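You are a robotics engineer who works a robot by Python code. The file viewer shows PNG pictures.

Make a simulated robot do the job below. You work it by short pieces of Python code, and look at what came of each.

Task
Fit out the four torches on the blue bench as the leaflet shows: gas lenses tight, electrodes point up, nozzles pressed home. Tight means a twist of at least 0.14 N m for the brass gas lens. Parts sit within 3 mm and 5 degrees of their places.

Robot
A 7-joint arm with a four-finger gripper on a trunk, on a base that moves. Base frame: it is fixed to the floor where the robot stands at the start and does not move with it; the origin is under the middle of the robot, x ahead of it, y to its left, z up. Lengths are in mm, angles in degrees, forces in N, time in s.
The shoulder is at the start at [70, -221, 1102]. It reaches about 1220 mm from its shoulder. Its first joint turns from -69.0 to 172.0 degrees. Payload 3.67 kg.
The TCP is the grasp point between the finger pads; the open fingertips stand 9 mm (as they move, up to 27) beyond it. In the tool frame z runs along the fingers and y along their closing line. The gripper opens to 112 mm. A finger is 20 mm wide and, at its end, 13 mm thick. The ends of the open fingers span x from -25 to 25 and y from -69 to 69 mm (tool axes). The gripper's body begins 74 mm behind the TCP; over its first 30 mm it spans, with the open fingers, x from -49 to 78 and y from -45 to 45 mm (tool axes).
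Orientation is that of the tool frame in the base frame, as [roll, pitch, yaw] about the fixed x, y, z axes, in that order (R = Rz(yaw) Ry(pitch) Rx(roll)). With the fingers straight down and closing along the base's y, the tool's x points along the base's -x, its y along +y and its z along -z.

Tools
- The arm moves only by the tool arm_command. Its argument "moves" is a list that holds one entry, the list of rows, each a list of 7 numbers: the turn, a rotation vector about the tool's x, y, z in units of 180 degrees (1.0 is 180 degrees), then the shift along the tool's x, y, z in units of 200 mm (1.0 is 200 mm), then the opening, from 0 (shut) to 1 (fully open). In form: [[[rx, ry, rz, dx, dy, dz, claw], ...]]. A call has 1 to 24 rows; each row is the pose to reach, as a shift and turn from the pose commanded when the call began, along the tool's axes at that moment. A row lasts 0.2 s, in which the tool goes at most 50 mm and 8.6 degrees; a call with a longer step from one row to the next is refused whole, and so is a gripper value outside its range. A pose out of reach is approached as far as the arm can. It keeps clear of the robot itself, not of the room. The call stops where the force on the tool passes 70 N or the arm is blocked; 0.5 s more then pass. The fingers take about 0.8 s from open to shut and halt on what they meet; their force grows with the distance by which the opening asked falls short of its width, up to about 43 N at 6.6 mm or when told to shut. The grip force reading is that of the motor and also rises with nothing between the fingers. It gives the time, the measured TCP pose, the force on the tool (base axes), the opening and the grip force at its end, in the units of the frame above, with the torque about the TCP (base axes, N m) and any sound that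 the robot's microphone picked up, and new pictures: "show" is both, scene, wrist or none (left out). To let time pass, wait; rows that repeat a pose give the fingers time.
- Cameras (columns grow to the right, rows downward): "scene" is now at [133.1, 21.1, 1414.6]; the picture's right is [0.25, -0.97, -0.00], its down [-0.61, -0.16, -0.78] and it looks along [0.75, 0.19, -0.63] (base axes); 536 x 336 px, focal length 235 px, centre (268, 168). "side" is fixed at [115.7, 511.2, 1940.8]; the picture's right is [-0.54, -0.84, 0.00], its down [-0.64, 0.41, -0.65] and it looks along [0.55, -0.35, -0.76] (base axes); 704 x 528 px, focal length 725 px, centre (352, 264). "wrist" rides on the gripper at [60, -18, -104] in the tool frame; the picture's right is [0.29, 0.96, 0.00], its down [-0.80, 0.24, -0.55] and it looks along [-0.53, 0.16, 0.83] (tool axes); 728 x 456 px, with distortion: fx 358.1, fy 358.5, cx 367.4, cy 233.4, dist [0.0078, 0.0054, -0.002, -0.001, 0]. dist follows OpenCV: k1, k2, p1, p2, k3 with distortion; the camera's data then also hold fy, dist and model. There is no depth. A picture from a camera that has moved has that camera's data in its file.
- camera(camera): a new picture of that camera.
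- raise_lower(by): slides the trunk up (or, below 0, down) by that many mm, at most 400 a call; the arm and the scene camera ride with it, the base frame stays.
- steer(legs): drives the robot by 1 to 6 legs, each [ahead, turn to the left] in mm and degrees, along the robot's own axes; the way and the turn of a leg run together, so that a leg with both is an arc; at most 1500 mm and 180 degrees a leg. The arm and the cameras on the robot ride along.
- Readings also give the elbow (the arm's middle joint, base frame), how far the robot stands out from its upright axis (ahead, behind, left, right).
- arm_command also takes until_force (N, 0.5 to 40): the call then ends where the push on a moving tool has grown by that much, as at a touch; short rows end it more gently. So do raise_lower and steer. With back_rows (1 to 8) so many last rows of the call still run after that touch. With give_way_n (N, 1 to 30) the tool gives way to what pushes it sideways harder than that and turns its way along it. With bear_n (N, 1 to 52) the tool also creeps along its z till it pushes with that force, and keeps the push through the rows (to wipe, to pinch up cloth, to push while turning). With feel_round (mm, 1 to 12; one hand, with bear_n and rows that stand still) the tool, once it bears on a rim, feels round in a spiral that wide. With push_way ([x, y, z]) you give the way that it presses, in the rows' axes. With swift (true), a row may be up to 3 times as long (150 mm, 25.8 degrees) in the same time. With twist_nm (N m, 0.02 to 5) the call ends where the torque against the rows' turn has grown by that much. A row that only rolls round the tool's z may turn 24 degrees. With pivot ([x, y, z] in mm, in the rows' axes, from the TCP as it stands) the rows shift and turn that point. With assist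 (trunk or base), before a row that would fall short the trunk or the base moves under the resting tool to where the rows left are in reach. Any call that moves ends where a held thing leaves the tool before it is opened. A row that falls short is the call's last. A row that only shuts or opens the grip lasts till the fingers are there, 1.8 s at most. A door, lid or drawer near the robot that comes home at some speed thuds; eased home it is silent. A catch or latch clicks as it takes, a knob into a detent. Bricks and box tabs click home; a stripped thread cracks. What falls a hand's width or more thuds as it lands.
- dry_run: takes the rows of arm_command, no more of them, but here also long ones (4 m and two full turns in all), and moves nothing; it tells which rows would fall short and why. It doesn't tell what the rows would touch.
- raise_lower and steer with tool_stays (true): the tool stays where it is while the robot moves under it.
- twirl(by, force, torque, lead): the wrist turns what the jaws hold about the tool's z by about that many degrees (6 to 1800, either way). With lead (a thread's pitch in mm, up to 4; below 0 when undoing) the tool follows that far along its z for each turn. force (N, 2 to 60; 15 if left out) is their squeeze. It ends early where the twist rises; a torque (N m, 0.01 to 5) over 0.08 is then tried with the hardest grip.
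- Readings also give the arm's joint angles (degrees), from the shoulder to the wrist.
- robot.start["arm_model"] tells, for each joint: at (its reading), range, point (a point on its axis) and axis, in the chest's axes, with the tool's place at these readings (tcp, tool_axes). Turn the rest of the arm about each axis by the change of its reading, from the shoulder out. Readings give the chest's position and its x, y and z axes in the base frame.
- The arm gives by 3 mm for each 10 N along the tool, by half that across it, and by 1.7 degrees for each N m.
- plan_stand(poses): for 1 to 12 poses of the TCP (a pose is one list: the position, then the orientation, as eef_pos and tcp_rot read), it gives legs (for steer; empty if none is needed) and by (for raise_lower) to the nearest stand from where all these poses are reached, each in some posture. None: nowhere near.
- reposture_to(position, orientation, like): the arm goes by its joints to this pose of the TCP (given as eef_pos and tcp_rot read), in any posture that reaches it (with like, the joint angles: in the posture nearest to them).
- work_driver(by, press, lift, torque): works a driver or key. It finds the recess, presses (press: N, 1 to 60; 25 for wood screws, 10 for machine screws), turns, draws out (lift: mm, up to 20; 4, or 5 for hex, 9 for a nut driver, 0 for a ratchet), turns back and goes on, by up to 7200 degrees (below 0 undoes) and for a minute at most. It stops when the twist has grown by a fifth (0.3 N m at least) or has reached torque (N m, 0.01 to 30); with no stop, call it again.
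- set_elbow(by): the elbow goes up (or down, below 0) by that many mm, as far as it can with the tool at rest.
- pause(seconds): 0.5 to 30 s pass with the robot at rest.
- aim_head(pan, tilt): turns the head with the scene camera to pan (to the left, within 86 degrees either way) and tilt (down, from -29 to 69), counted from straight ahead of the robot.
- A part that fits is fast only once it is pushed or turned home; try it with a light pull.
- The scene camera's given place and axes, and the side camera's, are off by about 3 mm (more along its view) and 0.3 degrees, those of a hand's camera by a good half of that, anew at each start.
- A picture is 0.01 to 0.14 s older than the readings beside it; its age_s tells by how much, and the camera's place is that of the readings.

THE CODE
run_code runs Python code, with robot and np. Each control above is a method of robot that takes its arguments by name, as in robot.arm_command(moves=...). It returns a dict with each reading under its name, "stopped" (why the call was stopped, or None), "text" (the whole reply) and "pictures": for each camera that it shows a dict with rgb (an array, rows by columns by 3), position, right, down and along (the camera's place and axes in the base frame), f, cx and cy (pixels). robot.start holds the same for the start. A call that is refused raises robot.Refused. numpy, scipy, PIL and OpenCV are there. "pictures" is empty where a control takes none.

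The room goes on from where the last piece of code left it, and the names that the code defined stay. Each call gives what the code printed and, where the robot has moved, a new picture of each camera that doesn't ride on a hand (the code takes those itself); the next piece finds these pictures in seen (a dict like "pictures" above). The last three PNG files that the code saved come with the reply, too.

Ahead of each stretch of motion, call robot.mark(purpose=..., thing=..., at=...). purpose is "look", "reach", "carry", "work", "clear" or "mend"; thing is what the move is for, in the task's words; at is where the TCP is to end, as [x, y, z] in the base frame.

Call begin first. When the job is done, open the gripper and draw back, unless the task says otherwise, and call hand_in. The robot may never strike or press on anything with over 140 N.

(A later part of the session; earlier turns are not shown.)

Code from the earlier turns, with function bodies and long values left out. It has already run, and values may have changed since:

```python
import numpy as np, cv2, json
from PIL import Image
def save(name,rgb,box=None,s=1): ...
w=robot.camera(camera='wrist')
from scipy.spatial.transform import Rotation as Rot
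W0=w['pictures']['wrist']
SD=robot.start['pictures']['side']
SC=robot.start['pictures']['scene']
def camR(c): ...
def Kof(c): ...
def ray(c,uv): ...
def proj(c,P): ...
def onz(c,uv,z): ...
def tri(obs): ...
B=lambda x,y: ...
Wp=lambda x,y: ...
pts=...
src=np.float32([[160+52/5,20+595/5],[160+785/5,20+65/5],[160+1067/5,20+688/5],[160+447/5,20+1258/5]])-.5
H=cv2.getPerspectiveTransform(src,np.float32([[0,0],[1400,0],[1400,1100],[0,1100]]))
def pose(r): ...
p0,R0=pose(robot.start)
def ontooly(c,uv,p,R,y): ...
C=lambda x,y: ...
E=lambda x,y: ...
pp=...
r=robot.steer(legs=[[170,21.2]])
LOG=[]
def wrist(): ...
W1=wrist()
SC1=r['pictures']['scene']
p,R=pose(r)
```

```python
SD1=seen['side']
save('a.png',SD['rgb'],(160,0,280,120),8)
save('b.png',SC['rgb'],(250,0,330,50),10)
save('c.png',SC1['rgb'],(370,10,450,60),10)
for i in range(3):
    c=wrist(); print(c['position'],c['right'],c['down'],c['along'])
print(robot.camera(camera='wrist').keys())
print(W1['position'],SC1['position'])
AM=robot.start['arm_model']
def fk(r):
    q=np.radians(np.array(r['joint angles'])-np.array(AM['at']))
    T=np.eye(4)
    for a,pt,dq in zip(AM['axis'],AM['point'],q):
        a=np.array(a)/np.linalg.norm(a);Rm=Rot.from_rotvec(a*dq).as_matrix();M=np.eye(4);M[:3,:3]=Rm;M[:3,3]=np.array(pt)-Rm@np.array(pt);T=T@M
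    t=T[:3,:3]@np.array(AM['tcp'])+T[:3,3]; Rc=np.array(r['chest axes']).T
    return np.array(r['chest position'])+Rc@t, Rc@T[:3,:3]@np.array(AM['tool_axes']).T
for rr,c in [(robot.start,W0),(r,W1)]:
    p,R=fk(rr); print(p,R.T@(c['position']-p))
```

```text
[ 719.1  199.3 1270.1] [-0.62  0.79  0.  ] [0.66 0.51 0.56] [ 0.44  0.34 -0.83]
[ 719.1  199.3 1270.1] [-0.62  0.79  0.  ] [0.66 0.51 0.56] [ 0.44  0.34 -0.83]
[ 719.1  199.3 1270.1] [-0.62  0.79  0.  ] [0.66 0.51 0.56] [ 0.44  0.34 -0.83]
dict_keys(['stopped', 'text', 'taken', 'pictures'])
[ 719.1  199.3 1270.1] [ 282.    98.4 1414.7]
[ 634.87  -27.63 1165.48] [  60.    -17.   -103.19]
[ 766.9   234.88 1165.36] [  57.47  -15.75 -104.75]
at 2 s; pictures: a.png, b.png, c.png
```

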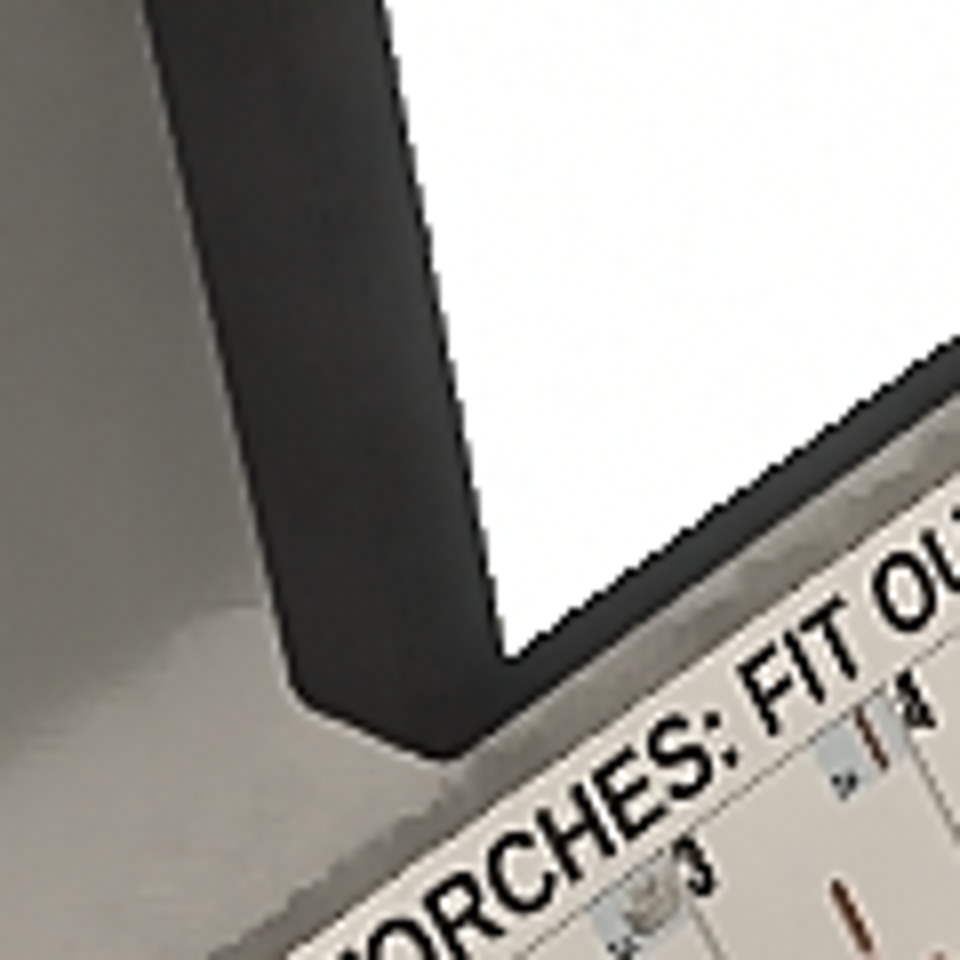

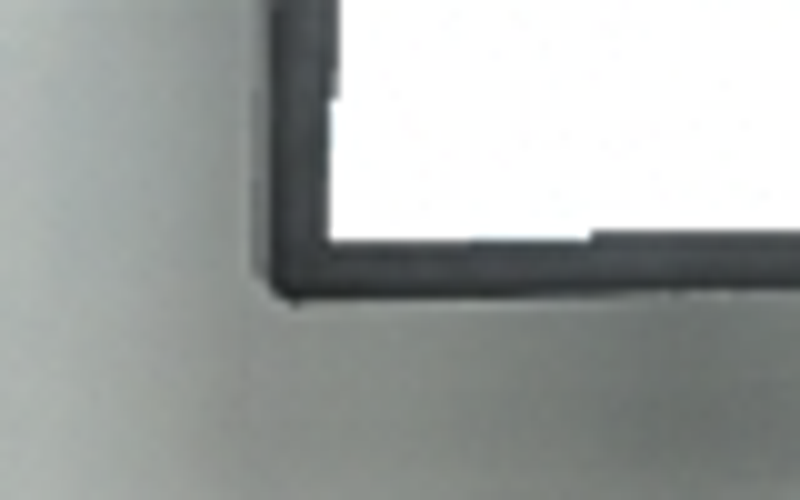

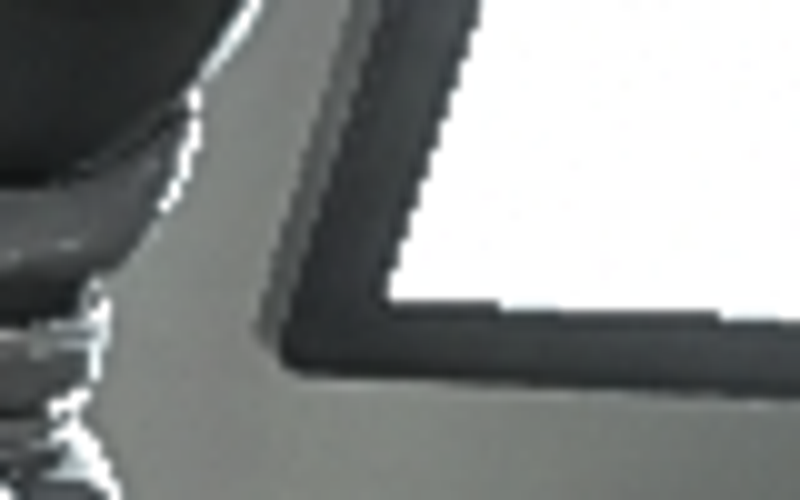

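```python
TH=np.radians(21.2); RB=Rot.from_euler('z',TH).as_matrix()
toB=lambda P:np.array(P)@RB
frB=lambda P:np.array(P,float)@RB.T
P,e=tri([(SD,(160+510/8-.5,658/8-.5)),(SC,(282.5,23.5)),(SC1,(408.3,39.5))]);print('monitor',toB(P),e)
def rot180(name,rgb,box,s):
    im=Image.fromarray(rgb).crop(box); im=im.resize((im.width*s,im.height*s),Image.BICUBIC); im.save(name)
save('a.png',W1['rgb'],(240,0,440,150),7)
save('b.png',W1['rgb'],(380,0,580,180),7)
save('c.png',W1['rgb'],(240,160,420,300),8)
```

```text
monitor [ 980.38 -176.53 1302.64] [4.52, 2.07, 2.45]
at 2 s; pictures: a.png, b.png, c.png
```

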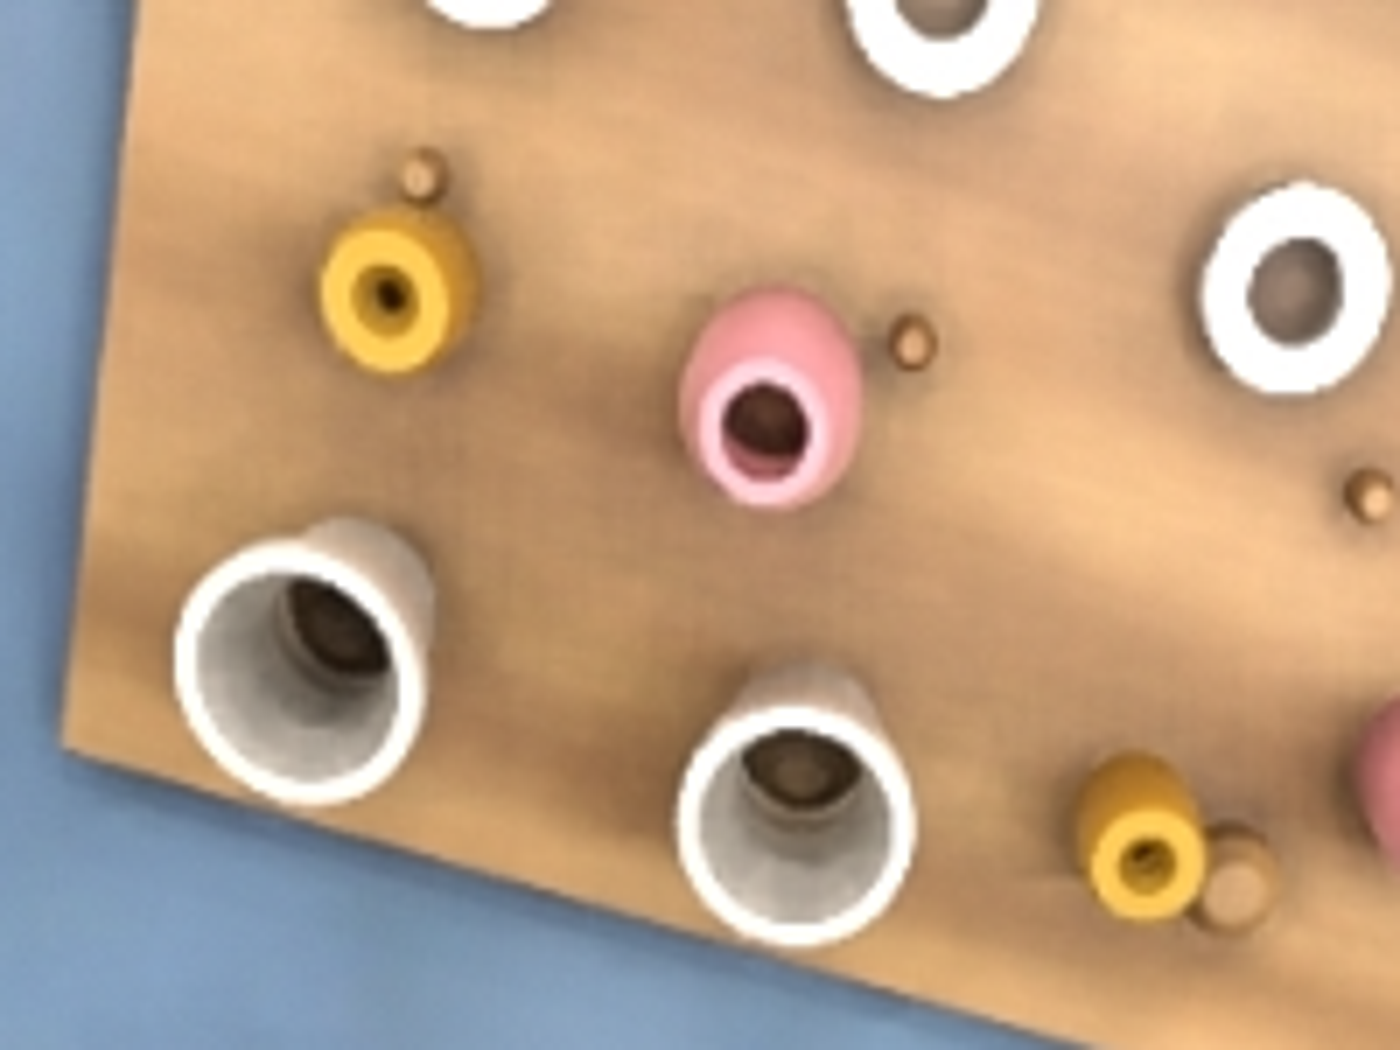

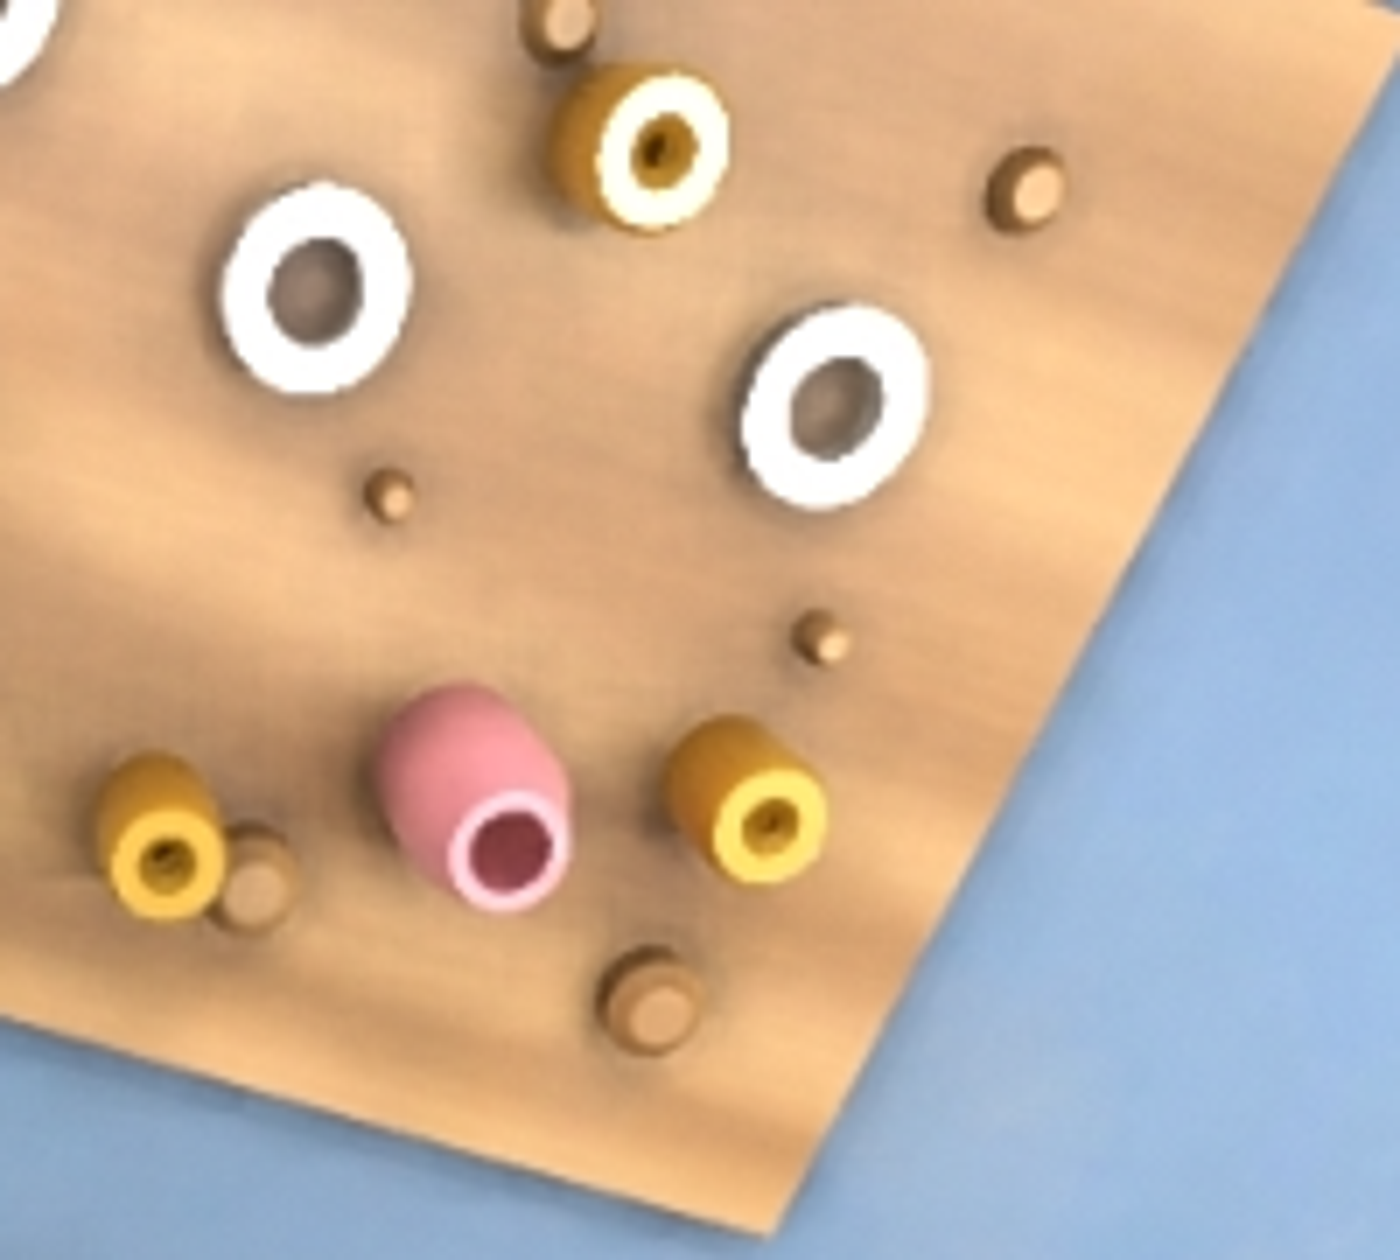

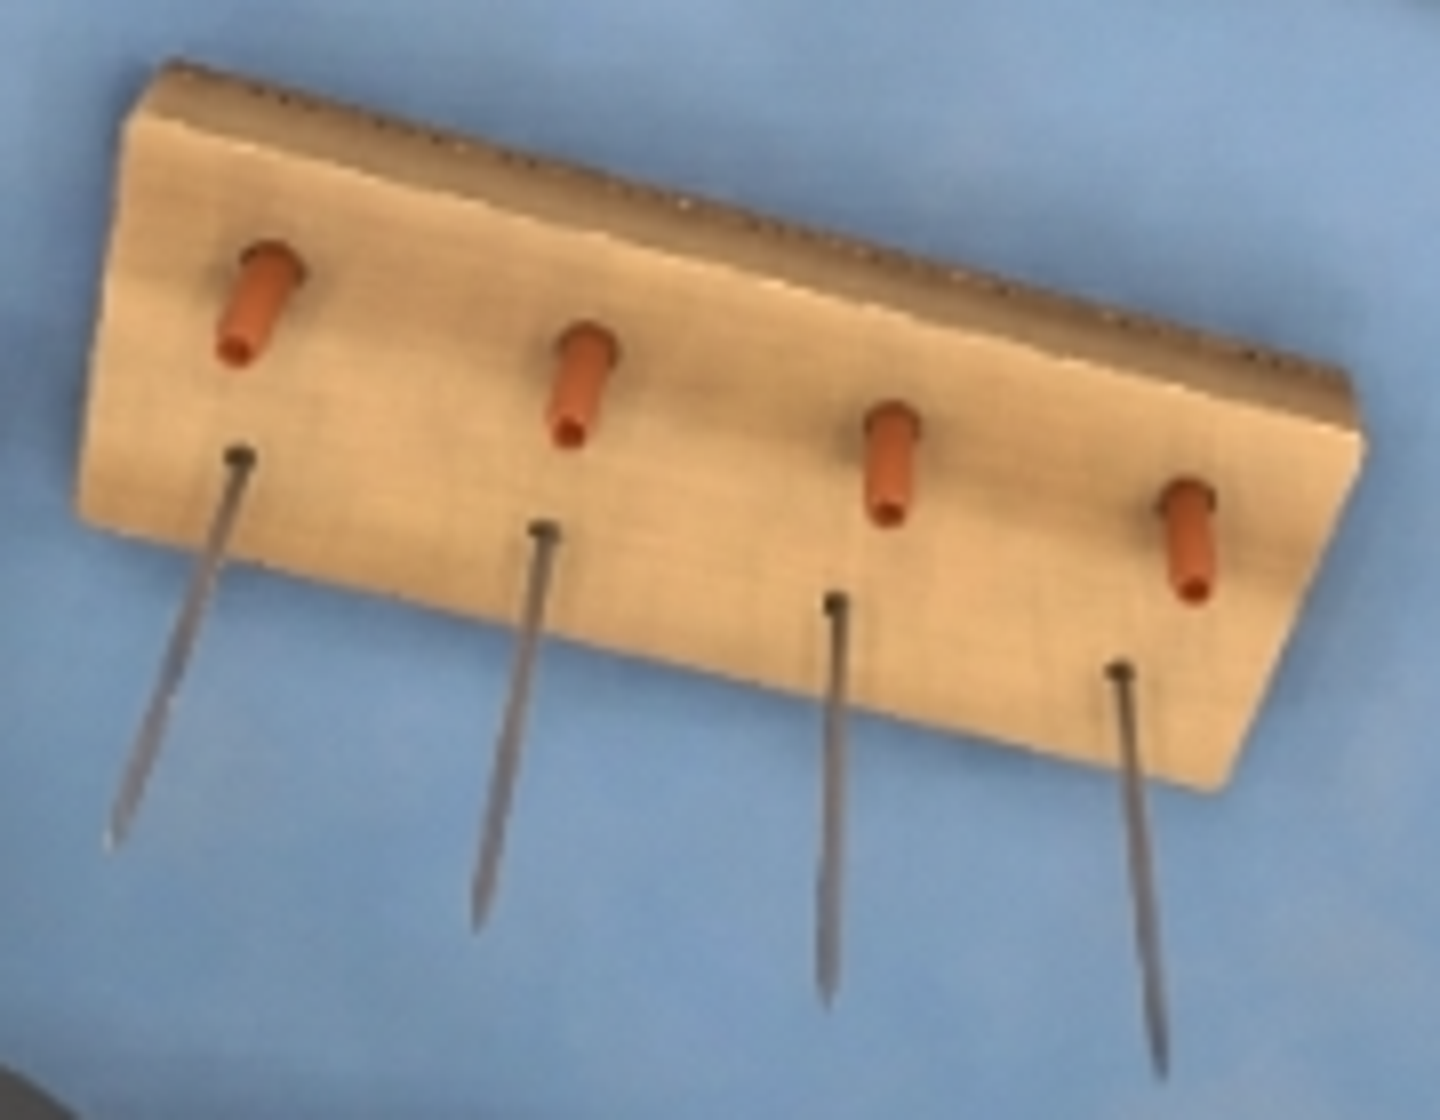

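```python
A1=lambda x,y:(240+x/7-.5,y/7-.5); B1=lambda x,y:(380+x/7-.5,y/7-.5); C1=lambda x,y:(240+x/8-.5,160+y/8-.5)
obs={
'lens1':[(W0,Wp(948,480)),(W1,A1(386,300)),(SD,B(697,634))],
'lens2':[(W0,Wp(1222,372)),(W1,B1(663,151)),(SD,B(585,961))],
'lens3':[(W0,Wp(1276,467)),(W1,B1(769,826)),(SD,B(358,960))],
'lens4':[(W1,B1(166,864)),(SD,B(440,777))],
'ring1':[(W0,Wp(949,403)),(SD,B(778,710))],
'ring2':[(W0,Wp(1047,381)),(SD,B(711,817))],
'ring3':[(W1,B1(316,289)),(SD,B(587,888))],
'ring4':[(W0,Wp(1267,385)),(W1,B1(836,407)),(SD,B(479,1032))],
'pink1':[(W1,A1(766,432)),(SD,B(622,689))],
'pink2':[(W1,B1(509,851)),(SD,B(402,848))],
'white1':[(W0,Wp(945,553)),(W1,A1(301,671)),(SD,B(614,553))],
'white2':[(W1,A1(796,825)),(SD,B(510,659))],
'bc2':[(W0,Wp(1395,269)),(W1,B1(1410,15)),(SD,B(513,1238))],
'bc3':[(W0,Wp(873,550)),(W1,A1(62,745))],
'bc4':[(W1,B1(770,1238)),(SD,B(168,987))],
'c1':[(W1,C1(236,349)),(SD,E(951,447))],'c2':[(W1,C1(569,432)),(SD,E(765,619))],'c3':[(W1,C1(888,512)),(SD,E(573,797))],'c4':[(W1,C1(1194,589)),(SD,E(374,978))],
'c1b':[(W1,C1(272,270)),(SD,E(967,543))],'c4b':[(W1,C1(1188,500)),(SD,E(398,1070))],
'e1':[(W1,C1(108,858)),(SD,E(727,120))],'e2':[(W1,C1(476,938)),(SD,E(534,295))],'e3':[(W1,C1(826,1012)),(SD,E(335,478))],'e4':[(W1,C1(1163,1085)),(SD,E(124,655))],
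'e1b':[(W1,C1(240,457)),(SD,E(822,453))],'e2b':[(W1,C1(544,530)),(SD,E(639,620))],'e3b':[(W1,C1(835,602)),(SD,E(453,790))],'e4b':[(W1,C1(1119,670)),(SD,E(254,970))],
'pegA4':[(W0,Wp(1305,331)),(W1,B1(1035,191)),(SD,B(516,1106))],
'pegB4':[(W0,Wp(1273,421)),(W1,B1(828,645)),(SD,B(401,1022))],
'pegB1':[(W0,Wp(940,447)),(W1,A1(421,178))],
'pegC4':[(W1,B1(660,1010)),(SD,B(293,942))],
}
MAP={}
for k,o in obs.items():
    P,e=tri(o);MAP[k]=toB(P);print(k,MAP[k],e)
for k,uv in {'pegA1':(947,359),'pegA2':(1065,351),'pegA3':(1184,342)}.items(): print(k,toB(onz(W0,Wp(*uv),865)))
for k,uv in {'pegB2':A1(912,343),'pegB3':B1(394,500),'pegC3':B1(255,888)}.items(): print(k,toB(onz(W1,uv,865)))
# diameters
def dia(c,a,b,z): return np.linalg.norm(onz(c,a,z)-onz(c,b,z))
print('ring',dia(W1,B1(222,289),B1(412,289),868),dia(W1,B1(268,289),B1(364,289),868))
print('lens',dia(W1,A1(321,300),A1(451,300),886),dia(W1,A1(351,300),A1(421,300),886))
print('pink',dia(W1,A1(699,432),A1(833,432),905),dia(W1,A1(720,432),A1(812,432),905),dia(W1,A1(680,400),A1(862,400),880))
print('white',dia(W1,A1(678,825),A1(915,825),906))
print('collet',dia(W1,C1(865,460),C1(914,460),895))
save('a.png',seen['side']['rgb'],(360,175,490,315),10)
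save('b.png',SC1['rgb'],(380,190,536,290),9)
save('c.png',W0['rgb'],(180,180,400,300),7)
```

```text
lens1 [ 797.18 -132.1   885.25] [2.27, 4.4, 3.78]
lens2 [732.29  23.07 885.49] [2.87, 4.57, 2.94]
lens3 [806.24  77.76 885.67] [4.57, 4.7, 2.92]
lens4 [836.48  -6.86 895.4 ] [2.39, 2.39]
ring1 [ 747.79 -132.54  870.17] [1.76, 1.76]
ring2 [738.36 -72.46 867.97] [1.84, 1.84]
ring3 [761.11 -10.57 873.45] [2.84, 2.84]
ring4 [753.67  66.32 867.53] [2.95, 4.22, 2.46]
pink1 [793.27 -76.76 915.53] [3.11, 3.11]
pink2 [816.51  35.73 913.4 ] [2.1, 2.1]
white1 [ 843.84 -133.81  904.36] [3.07, 4.94, 4.47]
white2 [839.37 -59.26 919.55] [2.21, 2.21]
bc2 [688.6  122.16 857.04] [2.78, 4.09, 2.25]
bc3 [ 884.21 -172.85  846.22] [0.63, 0.63]
bc4 [875.65 123.41 863.35] [2.37, 2.37]
c1 [ 957.22 -122.59  921.33] [0.74, 0.74]
c2 [960.59 -75.92 915.77] [0.59, 0.59]
c3 [962.75 -28.19 912.15] [0.53, 0.53]
c4 [964.06  19.87 910.34] [0.31, 0.31]
c1b [ 959.96 -123.66  891.21] [1.68, 1.68]
c4b [964.6   20.55 883.15] [0.66, 0.66]
e1 [ 995.49 -118.61  987.45] [0.34, 0.34]
e2 [998.33 -71.51 982.96] [0.32, 0.32]
e3 [1000.29  -23.7   979.09] [0.94, 0.94]
e4 [1001.42   24.48  978.1 ] [0.48, 0.48]
e1b [ 994.75 -123.44  891.52] [0.41, 0.41]
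e2b [997.39 -76.15 887.21] [0.26, 0.26]
e3b [998.47 -28.41 885.51] [0.31, 0.31]
e4b [1000.03   20.33  883.02] [0.05, 0.05]
pegA4 [721.53  81.01 862.73] [3.51, 4.63, 2.66]
pegB4 [783.1   81.34 865.19] [3.82, 4.83, 2.72]
pegB1 [ 787.89 -131.    855.03] [0.28, 0.28]
pegC4 [841.16  81.53 876.09] [1.73, 1.73]
pegA1 [ 717.77 -134.91  865.  ]
pegA2 [718.16 -63.68 865.  ]
pegA3 [718.04   6.74 865.  ]
pegB2 [786.23 -58.02 865.  ]
pegB3 [786.24  13.87 865.  ]
pegC3 [846.04  14.84 865.  ]
ring 26.896922963692106 13.590139806770146
lens 17.569918813524502 9.460762521276681
pink 17.711955593086817 12.16047784570931 25.537015992697913
white 33.96532169826341
collet 7.479531302921052
at 2 s; pictures: a.png, b.png, c.png
```

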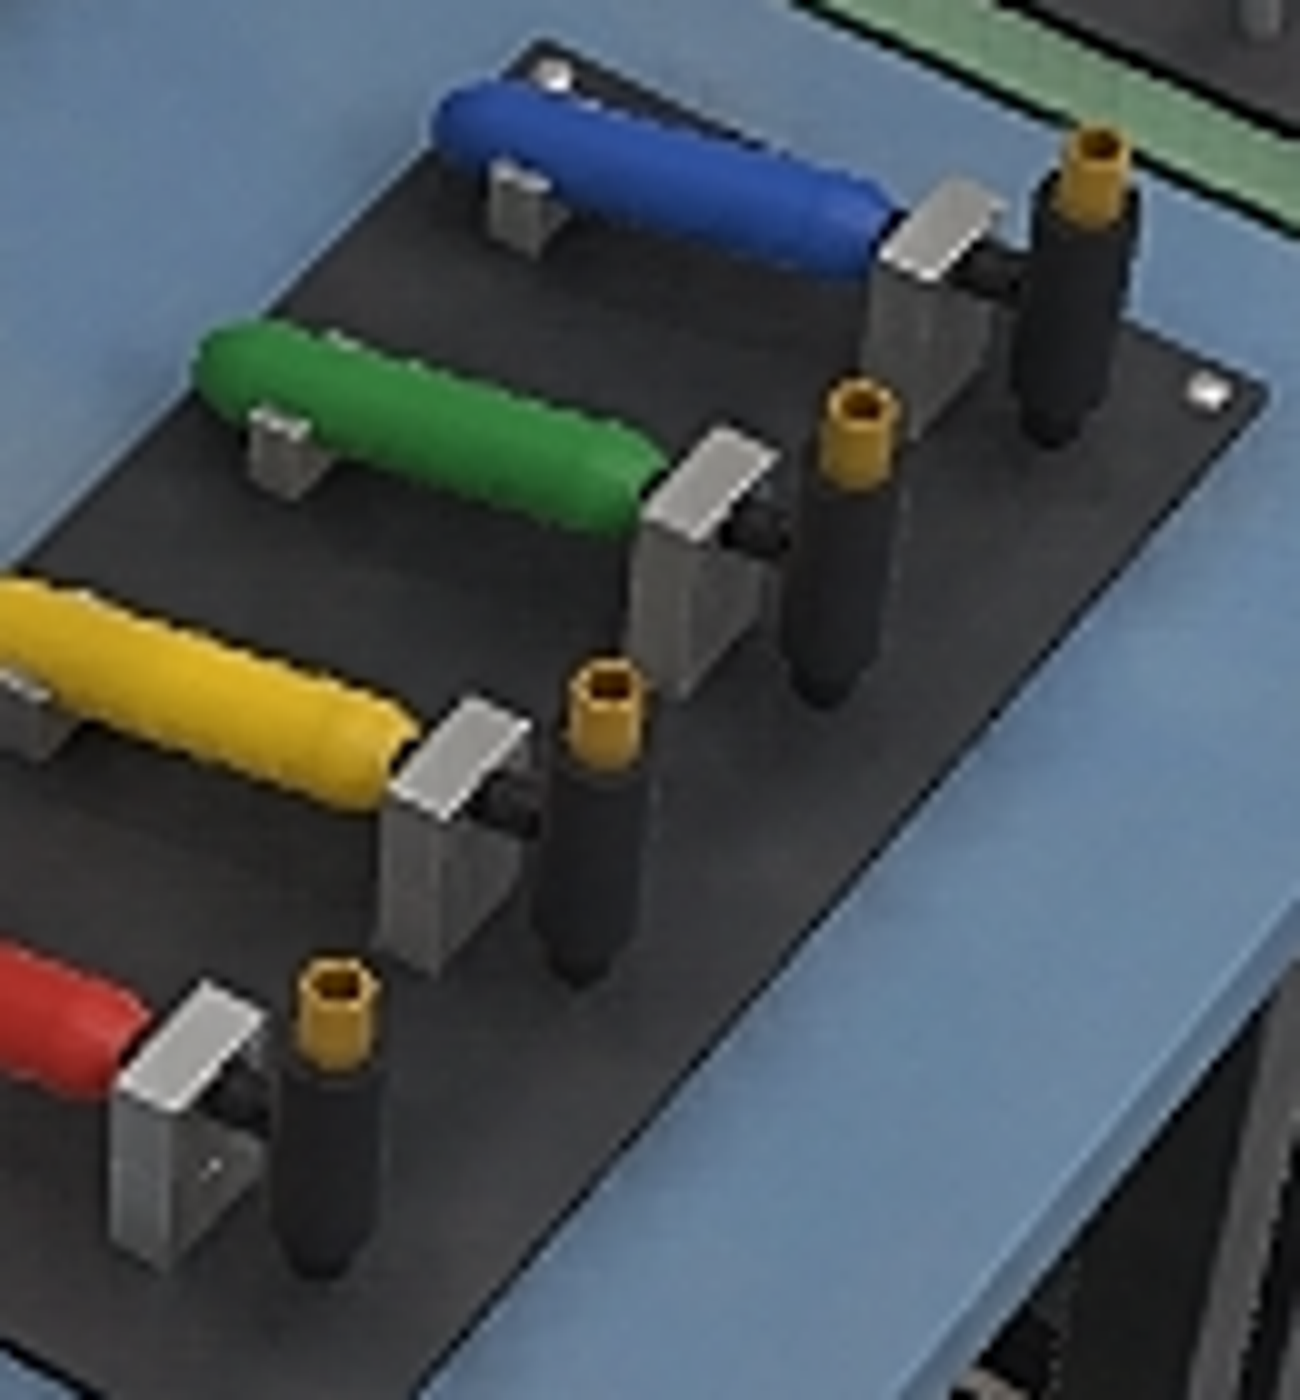

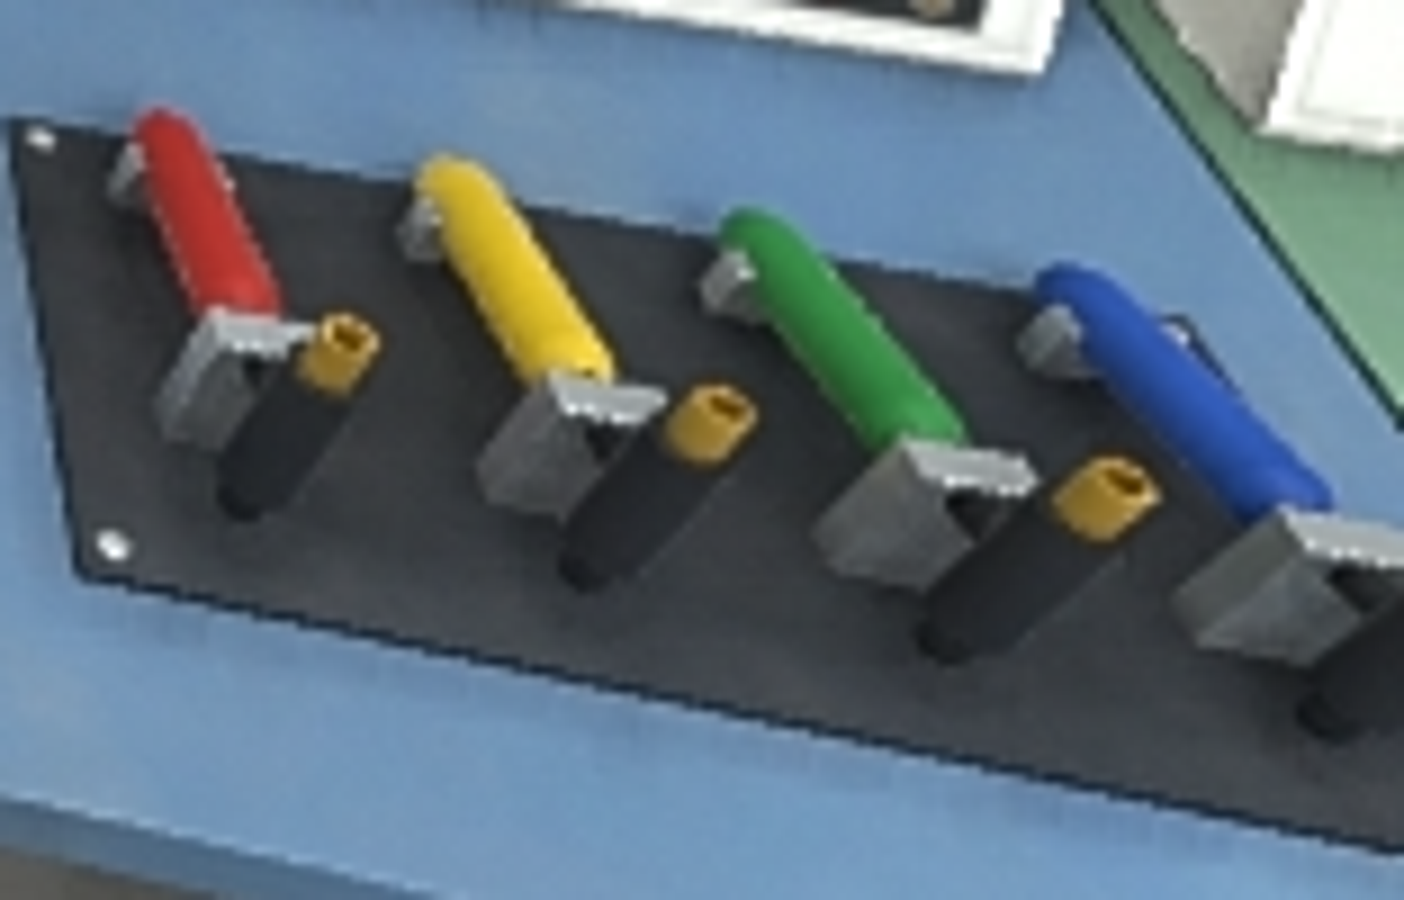

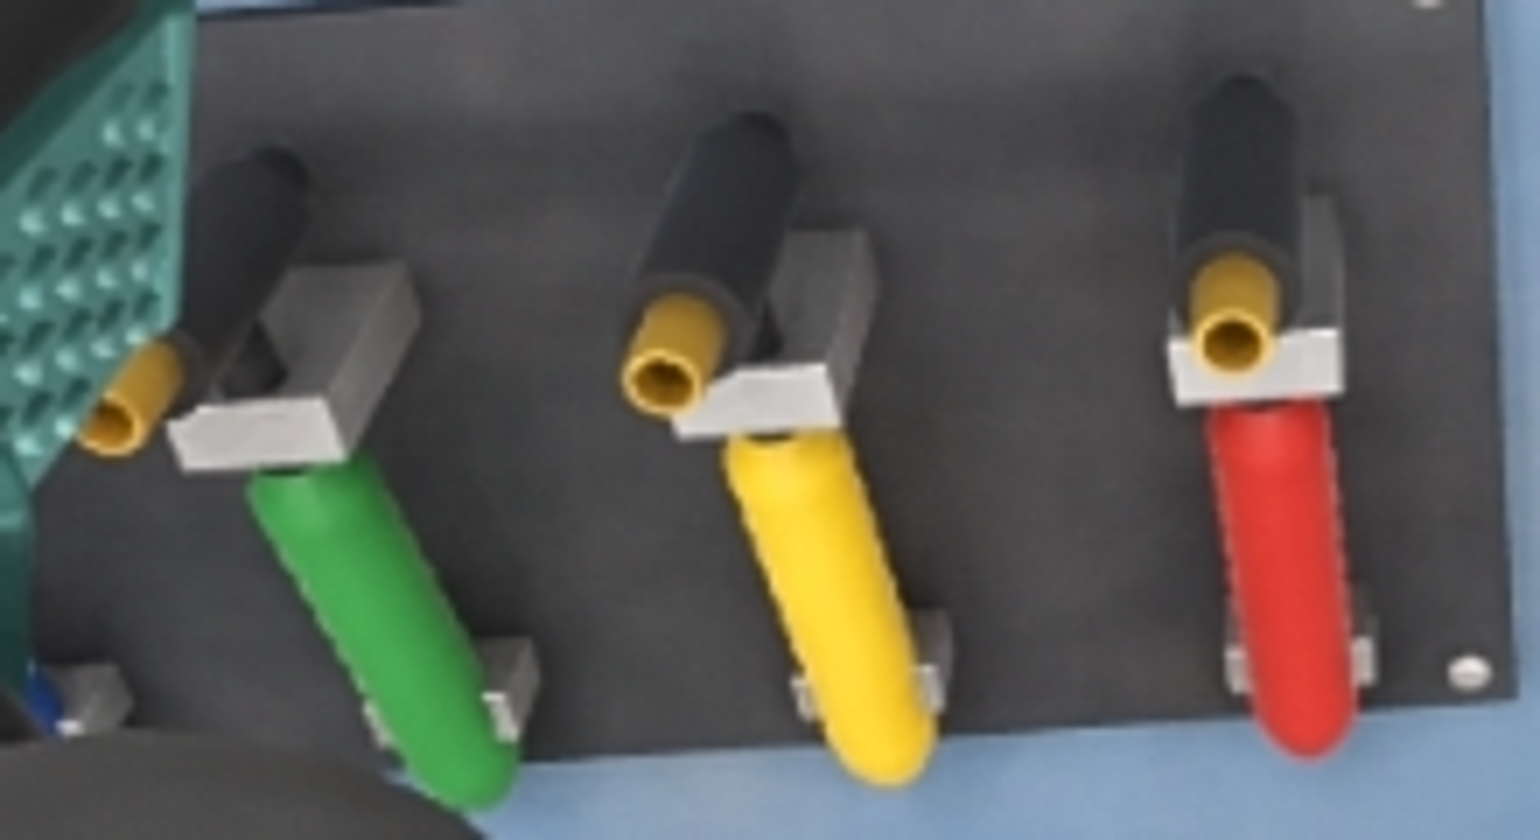

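```python
from scipy.spatial.transform import Slerp
D0=np.diag([-1.,1,-1])
def Rt(yaw=0): return Rot.from_euler('z',yaw,degrees=True).as_matrix()@D0
class S: pass
st=S(); st.p=toB([768,235.4,1165.3]); st.R=Rt(0); st.w=112.; st.r=r
CAMP=np.array([60.,-18,-104]); 
CAMR=None
def meas(r):
    p,R=pose(r); return toB(p),RB.T@R
def rows_for(path):
    out=[]
    for p,R,w in path:
        rv=Rot.from_matrix(st.R.T@R).as_rotvec()/np.pi; d=st.R.T@(np.array(p)-st.p)/200
        out.append([*map(float,rv),*map(float,d),float(np.clip(w/112,0,1))])
    return out
def brief(r):
    p,R=meas(r); e=Rot.from_matrix(R@st.R.T).as_rotvec(degrees=True)
    ex=[l for l in r['text'].split('\n') if not l.split(':')[0] in ('clock','eef_pos','tcp_rot','contact_force','wrist_torque','width','grasp_force','joint angles','elbow','trunk travel left (down, up)','robot x, y, heading','stands out','chest position','chest axes','head pan, tilt')]
    print('t',r['clock'],'cmd',st.p,'meas',p,'drot',e,'F',toB(r['contact_force']),'T',toB(r['wrist_torque']),'w',r['width'],'g',r['grasp_force'],'j7',r['joint angles'][6],'stop',r['stopped'],ex)
def send(path,quiet=False,**kw):
    r=robot.arm_command(moves=[rows_for(path)],**kw)
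    st.r=r; st.w=path[-1][2]
    if r['stopped'] is None and not any(k in kw for k in('bear_n','give_way_n')):
        st.p=np.array(path[-1][0],float); st.R=path[-1][1]
    else:
        st.p=meas(r)[0]; st.R=path[-1][1]
    LOG.append((st.p.copy(),st.R.copy(),r['stopped'],meas(r),toB(fk(r)[0]),r['contact_force']))
    if not quiet: brief(r)
    return r
def plan(wps,R1=None,w1=None,vmax=42,acc=16,rad=35,rspan=(0,1),wspan=(0,1),vend=None):
    pts=[st.p.copy()]+[np.array(q,float) for q in wps]
    dense=[pts[0]]
    for i in range(1,len(pts)-1):
        a,b,c=pts[i-1],pts[i],pts[i+1]; la=np.linalg.norm(b-a); lc=np.linalg.norm(c-b)
        ra=min(rad,la*(0.5 if i>1 else 0.6)); rc=min(rad,lc*(0.5 if i<len(pts)-2 else 0.6))
        s=b+(a-b)/la*ra; e=b+(c-b)/lc*rc
        for t in np.linspace(0,1,12): dense.append((1-t)**2*s+2*t*(1-t)*b+t*t*e)
    dense.append(pts[-1]); dense=np.array(dense)
    s=np.r_[0,np.cumsum(np.linalg.norm(np.diff(dense,axis=0),axis=1))]; L=max(s[-1],1e-6)
    R1=st.R if R1 is None else R1; w1=st.w if w1 is None else w1
    ang=np.degrees(np.linalg.norm(Rot.from_matrix(st.R.T@R1).as_rotvec()))
    sl=Slerp([0,1],Rot.from_matrix([st.R,R1]))
    for n in range(1,25):
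        k=np.arange(1,n+1); prof=np.minimum(np.minimum(k*acc,(n+1-k)*acc*0.7),vmax).astype(float)
        if prof.sum()<L and n<24: continue
        f=np.cumsum(prof)/prof.sum()
        fr=np.clip((f-rspan[0])/(rspan[1]-rspan[0]),0,1)
        if np.max(np.diff(np.r_[0,fr]))*ang<8.3: break
    fw=np.clip((f-wspan[0])/(wspan[1]-wspan[0]),0,1)
    return [(np.array([np.interp(x*L,s,dense[:,j]) for j in range(3)]),sl(a).as_matrix(),st.w+(w1-st.w)*b) for x,a,b in zip(f,fr,fw)]
def go(wps,R1=None,w1=None,**kw): return send(plan(wps,R1,w1,**kw))
def mark(purpose,thing,pB): robot.mark(purpose=purpose,thing=thing,at=[round(float(x),1) for x in frB(pB)])
PICS=[]
def snap(tag=''):
    c=dict(wrist()); c['cp']=st.p.copy(); c['cR']=st.R.copy(); c['w']=st.r['width']; c['tag']=tag; c['meas']=meas(st.r)
    PICS.append(c); print('pic',len(PICS)-1,tag,'cam in cmd tool',st.R.T@(toB(c['position'])-st.p))
    return c
W1.update(cp=st.p.copy(),cR=st.R.copy(),w=112,tag='W1',meas=meas(r)); PICS.append(W1)
mark('reach','white insulator ring',[748,-131,945])
go([[748,-131,1010],[748,-131,945]],w1=44,wspan=(0,.6))
c=snap('ring1 hover'); save('w.png',c['rgb'],None,2)
```

```text
t 4.3 cmd [ 748. -131.  945.] meas [ 747.61 -131.02  946.  ] drot [ 0.1  0.2 -0. ] F [-0.98 -0.05  0.4 ] T [-0.   -0.03  0.01] w 44.3 g 0.0 j7 18.2 stop None ["joints allow a turn about the tool's z of: [60.0, -240.0]"]
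pic 1 ring1 hover cam in cmd tool [  59.61  -16.95 -104.9 ]
at 4 s; pictures: scene, side, w.png
```

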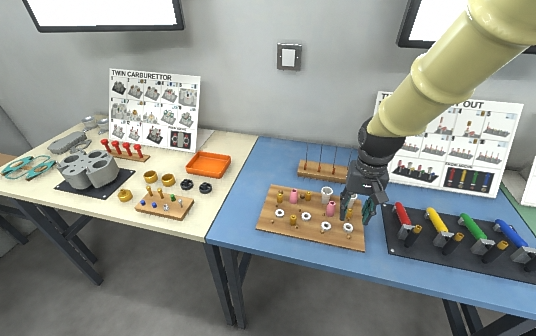

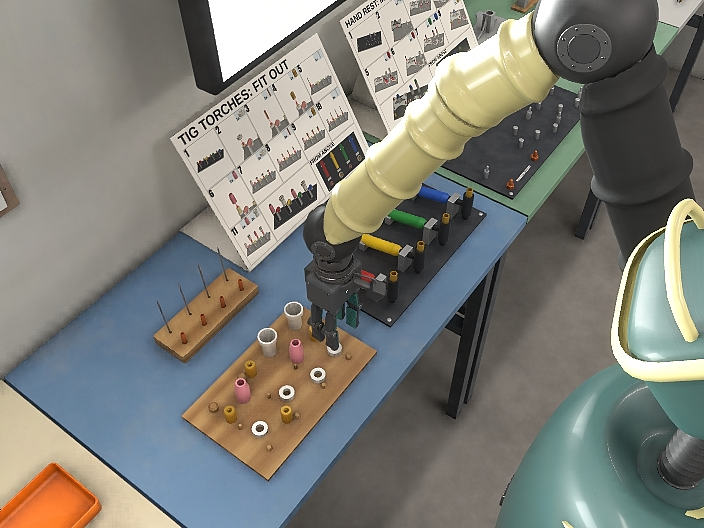

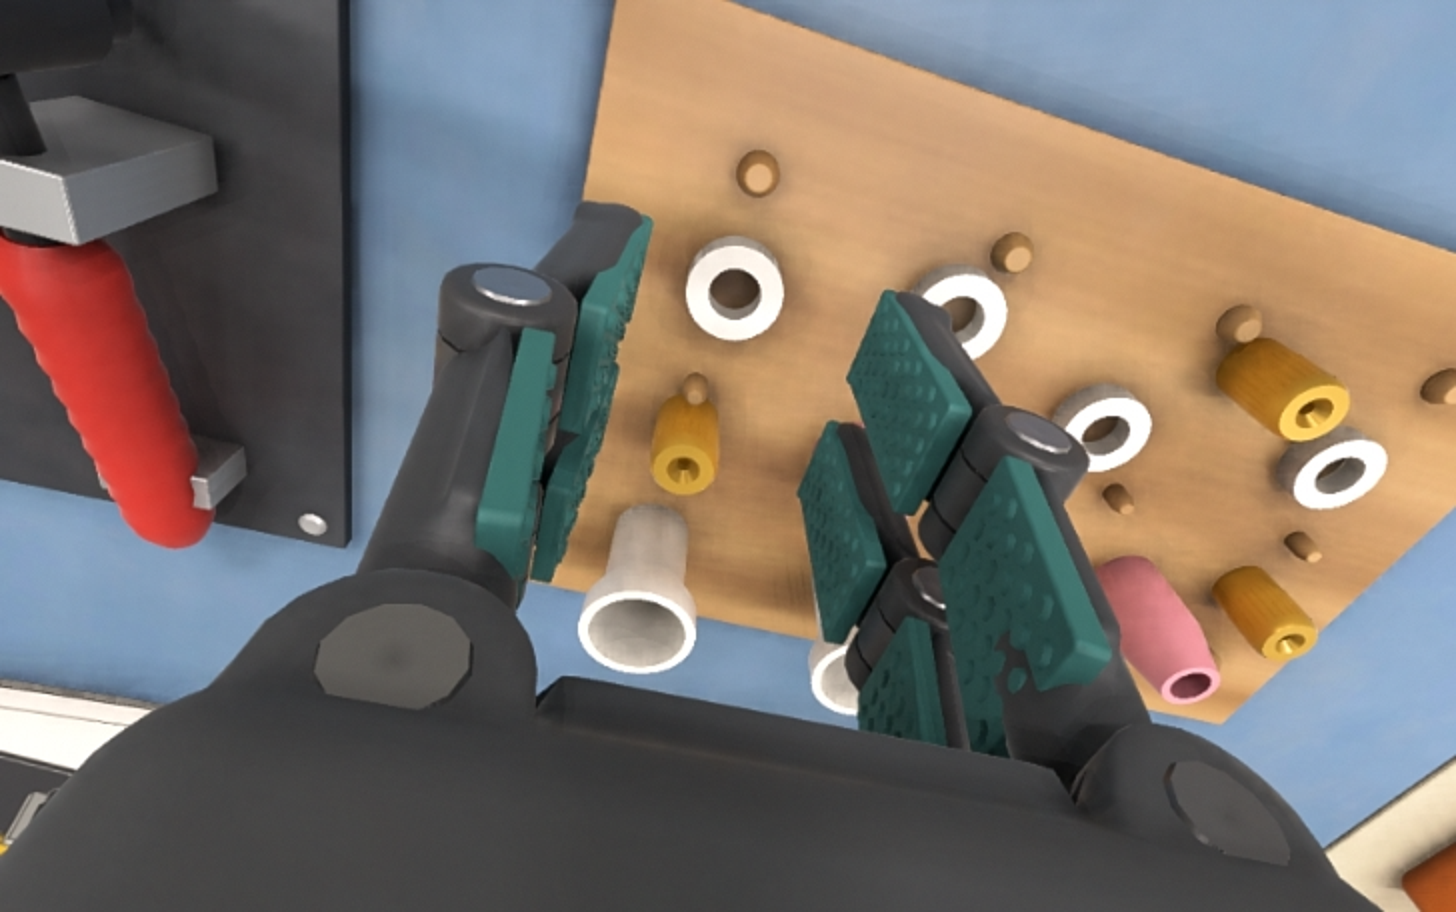

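```python
print(camR(W0)@Rt(0).round(6)@np.eye(3) if 0 else '')
Rs=[camR(W0)@R0]+[camR(c)@RB@c['cR'] for c in PICS]
for x in Rs: print(np.array2string(x,precision=4))
CAMR=Rot.from_matrix(Rs).mean().as_matrix()
def vcam(c,p=None,R=None):
    p=c['cp'] if p is None else p; R=c['cR'] if R is None else R
    M=CAMR@R.T
    return dict(position=p+R@CAMP,right=M[0],down=M[1],along=M[2],f=c['f'],fy=c['fy'],cx=c['cx'],cy=c['cy'],dist=c['dist'])
def tcam(c): return vcam(c,np.zeros(3),np.eye(3))
a,b=vcam(PICS[0]),vcam(PICS[1])
cor={'lens1':(A1(386,300),Wp(683,470)),'lens2':(B1(663,151),Wp(1314,412)),'lens3':(B1(769,826),Wp(1289,640)),'ring3':(B1(316,289),Wp(1106,434)),'ring4':(B1(836,407),Wp(1340,473)),
'pink2':(B1(509,851),Wp(1189,685)),'white1':(A1(301,671),Wp(637,631)),'bc4':(B1(770,1238),Wp(1224,724)),'pegB1':(A1(421,178),Wp(695,394)),'pegB3':(B1(394,500),Wp(1126,506)),'pegB4':(B1(828,645),Wp(1315,554))}
for k,(x,y) in cor.items(): print(k,*tri([(a,x),(b,y)]))
save('a.png',PICS[1]['rgb'],(270,60,510,300),6)
```

```text
[[ 0.288   0.9576 -0.    ]
 [-0.7982  0.2401 -0.5524]
 [-0.529   0.1591  0.8336]]
[[ 0.2885  0.9575 -0.001 ]
 [-0.7967  0.2394 -0.555 ]
 [-0.5311  0.1609  0.8319]]
[[ 0.2878  0.9577 -0.0035]
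 [-0.7994  0.2382 -0.5516]
 [-0.5274  0.1616  0.8341]]
lens1 [ 797.63 -130.88  883.99] [0.14, 0.14]
lens2 [732.99  25.38 881.93] [0.37, 0.37]
lens3 [808.22  80.99 880.61] [0.06, 0.06]
ring3 [761.91  -9.76 863.63] [0.3, 0.3]
ring4 [754.3   69.36 862.11] [0.24, 0.24]
pink2 [819.03  37.95 900.87] [0.35, 0.35]
white1 [ 843.5  -131.61  902.36] [0.21, 0.21]
bc4 [878.28 126.45 853.98] [0.29, 0.29]
pegB1 [ 784.45 -131.83  863.53] [0.24, 0.24]
pegB3 [784.11  11.91 863.13] [0.08, 0.08]
pegB4 [783.71  83.91 863.36] [0.2, 0.2]
at 4 s; pictures: a.png
```

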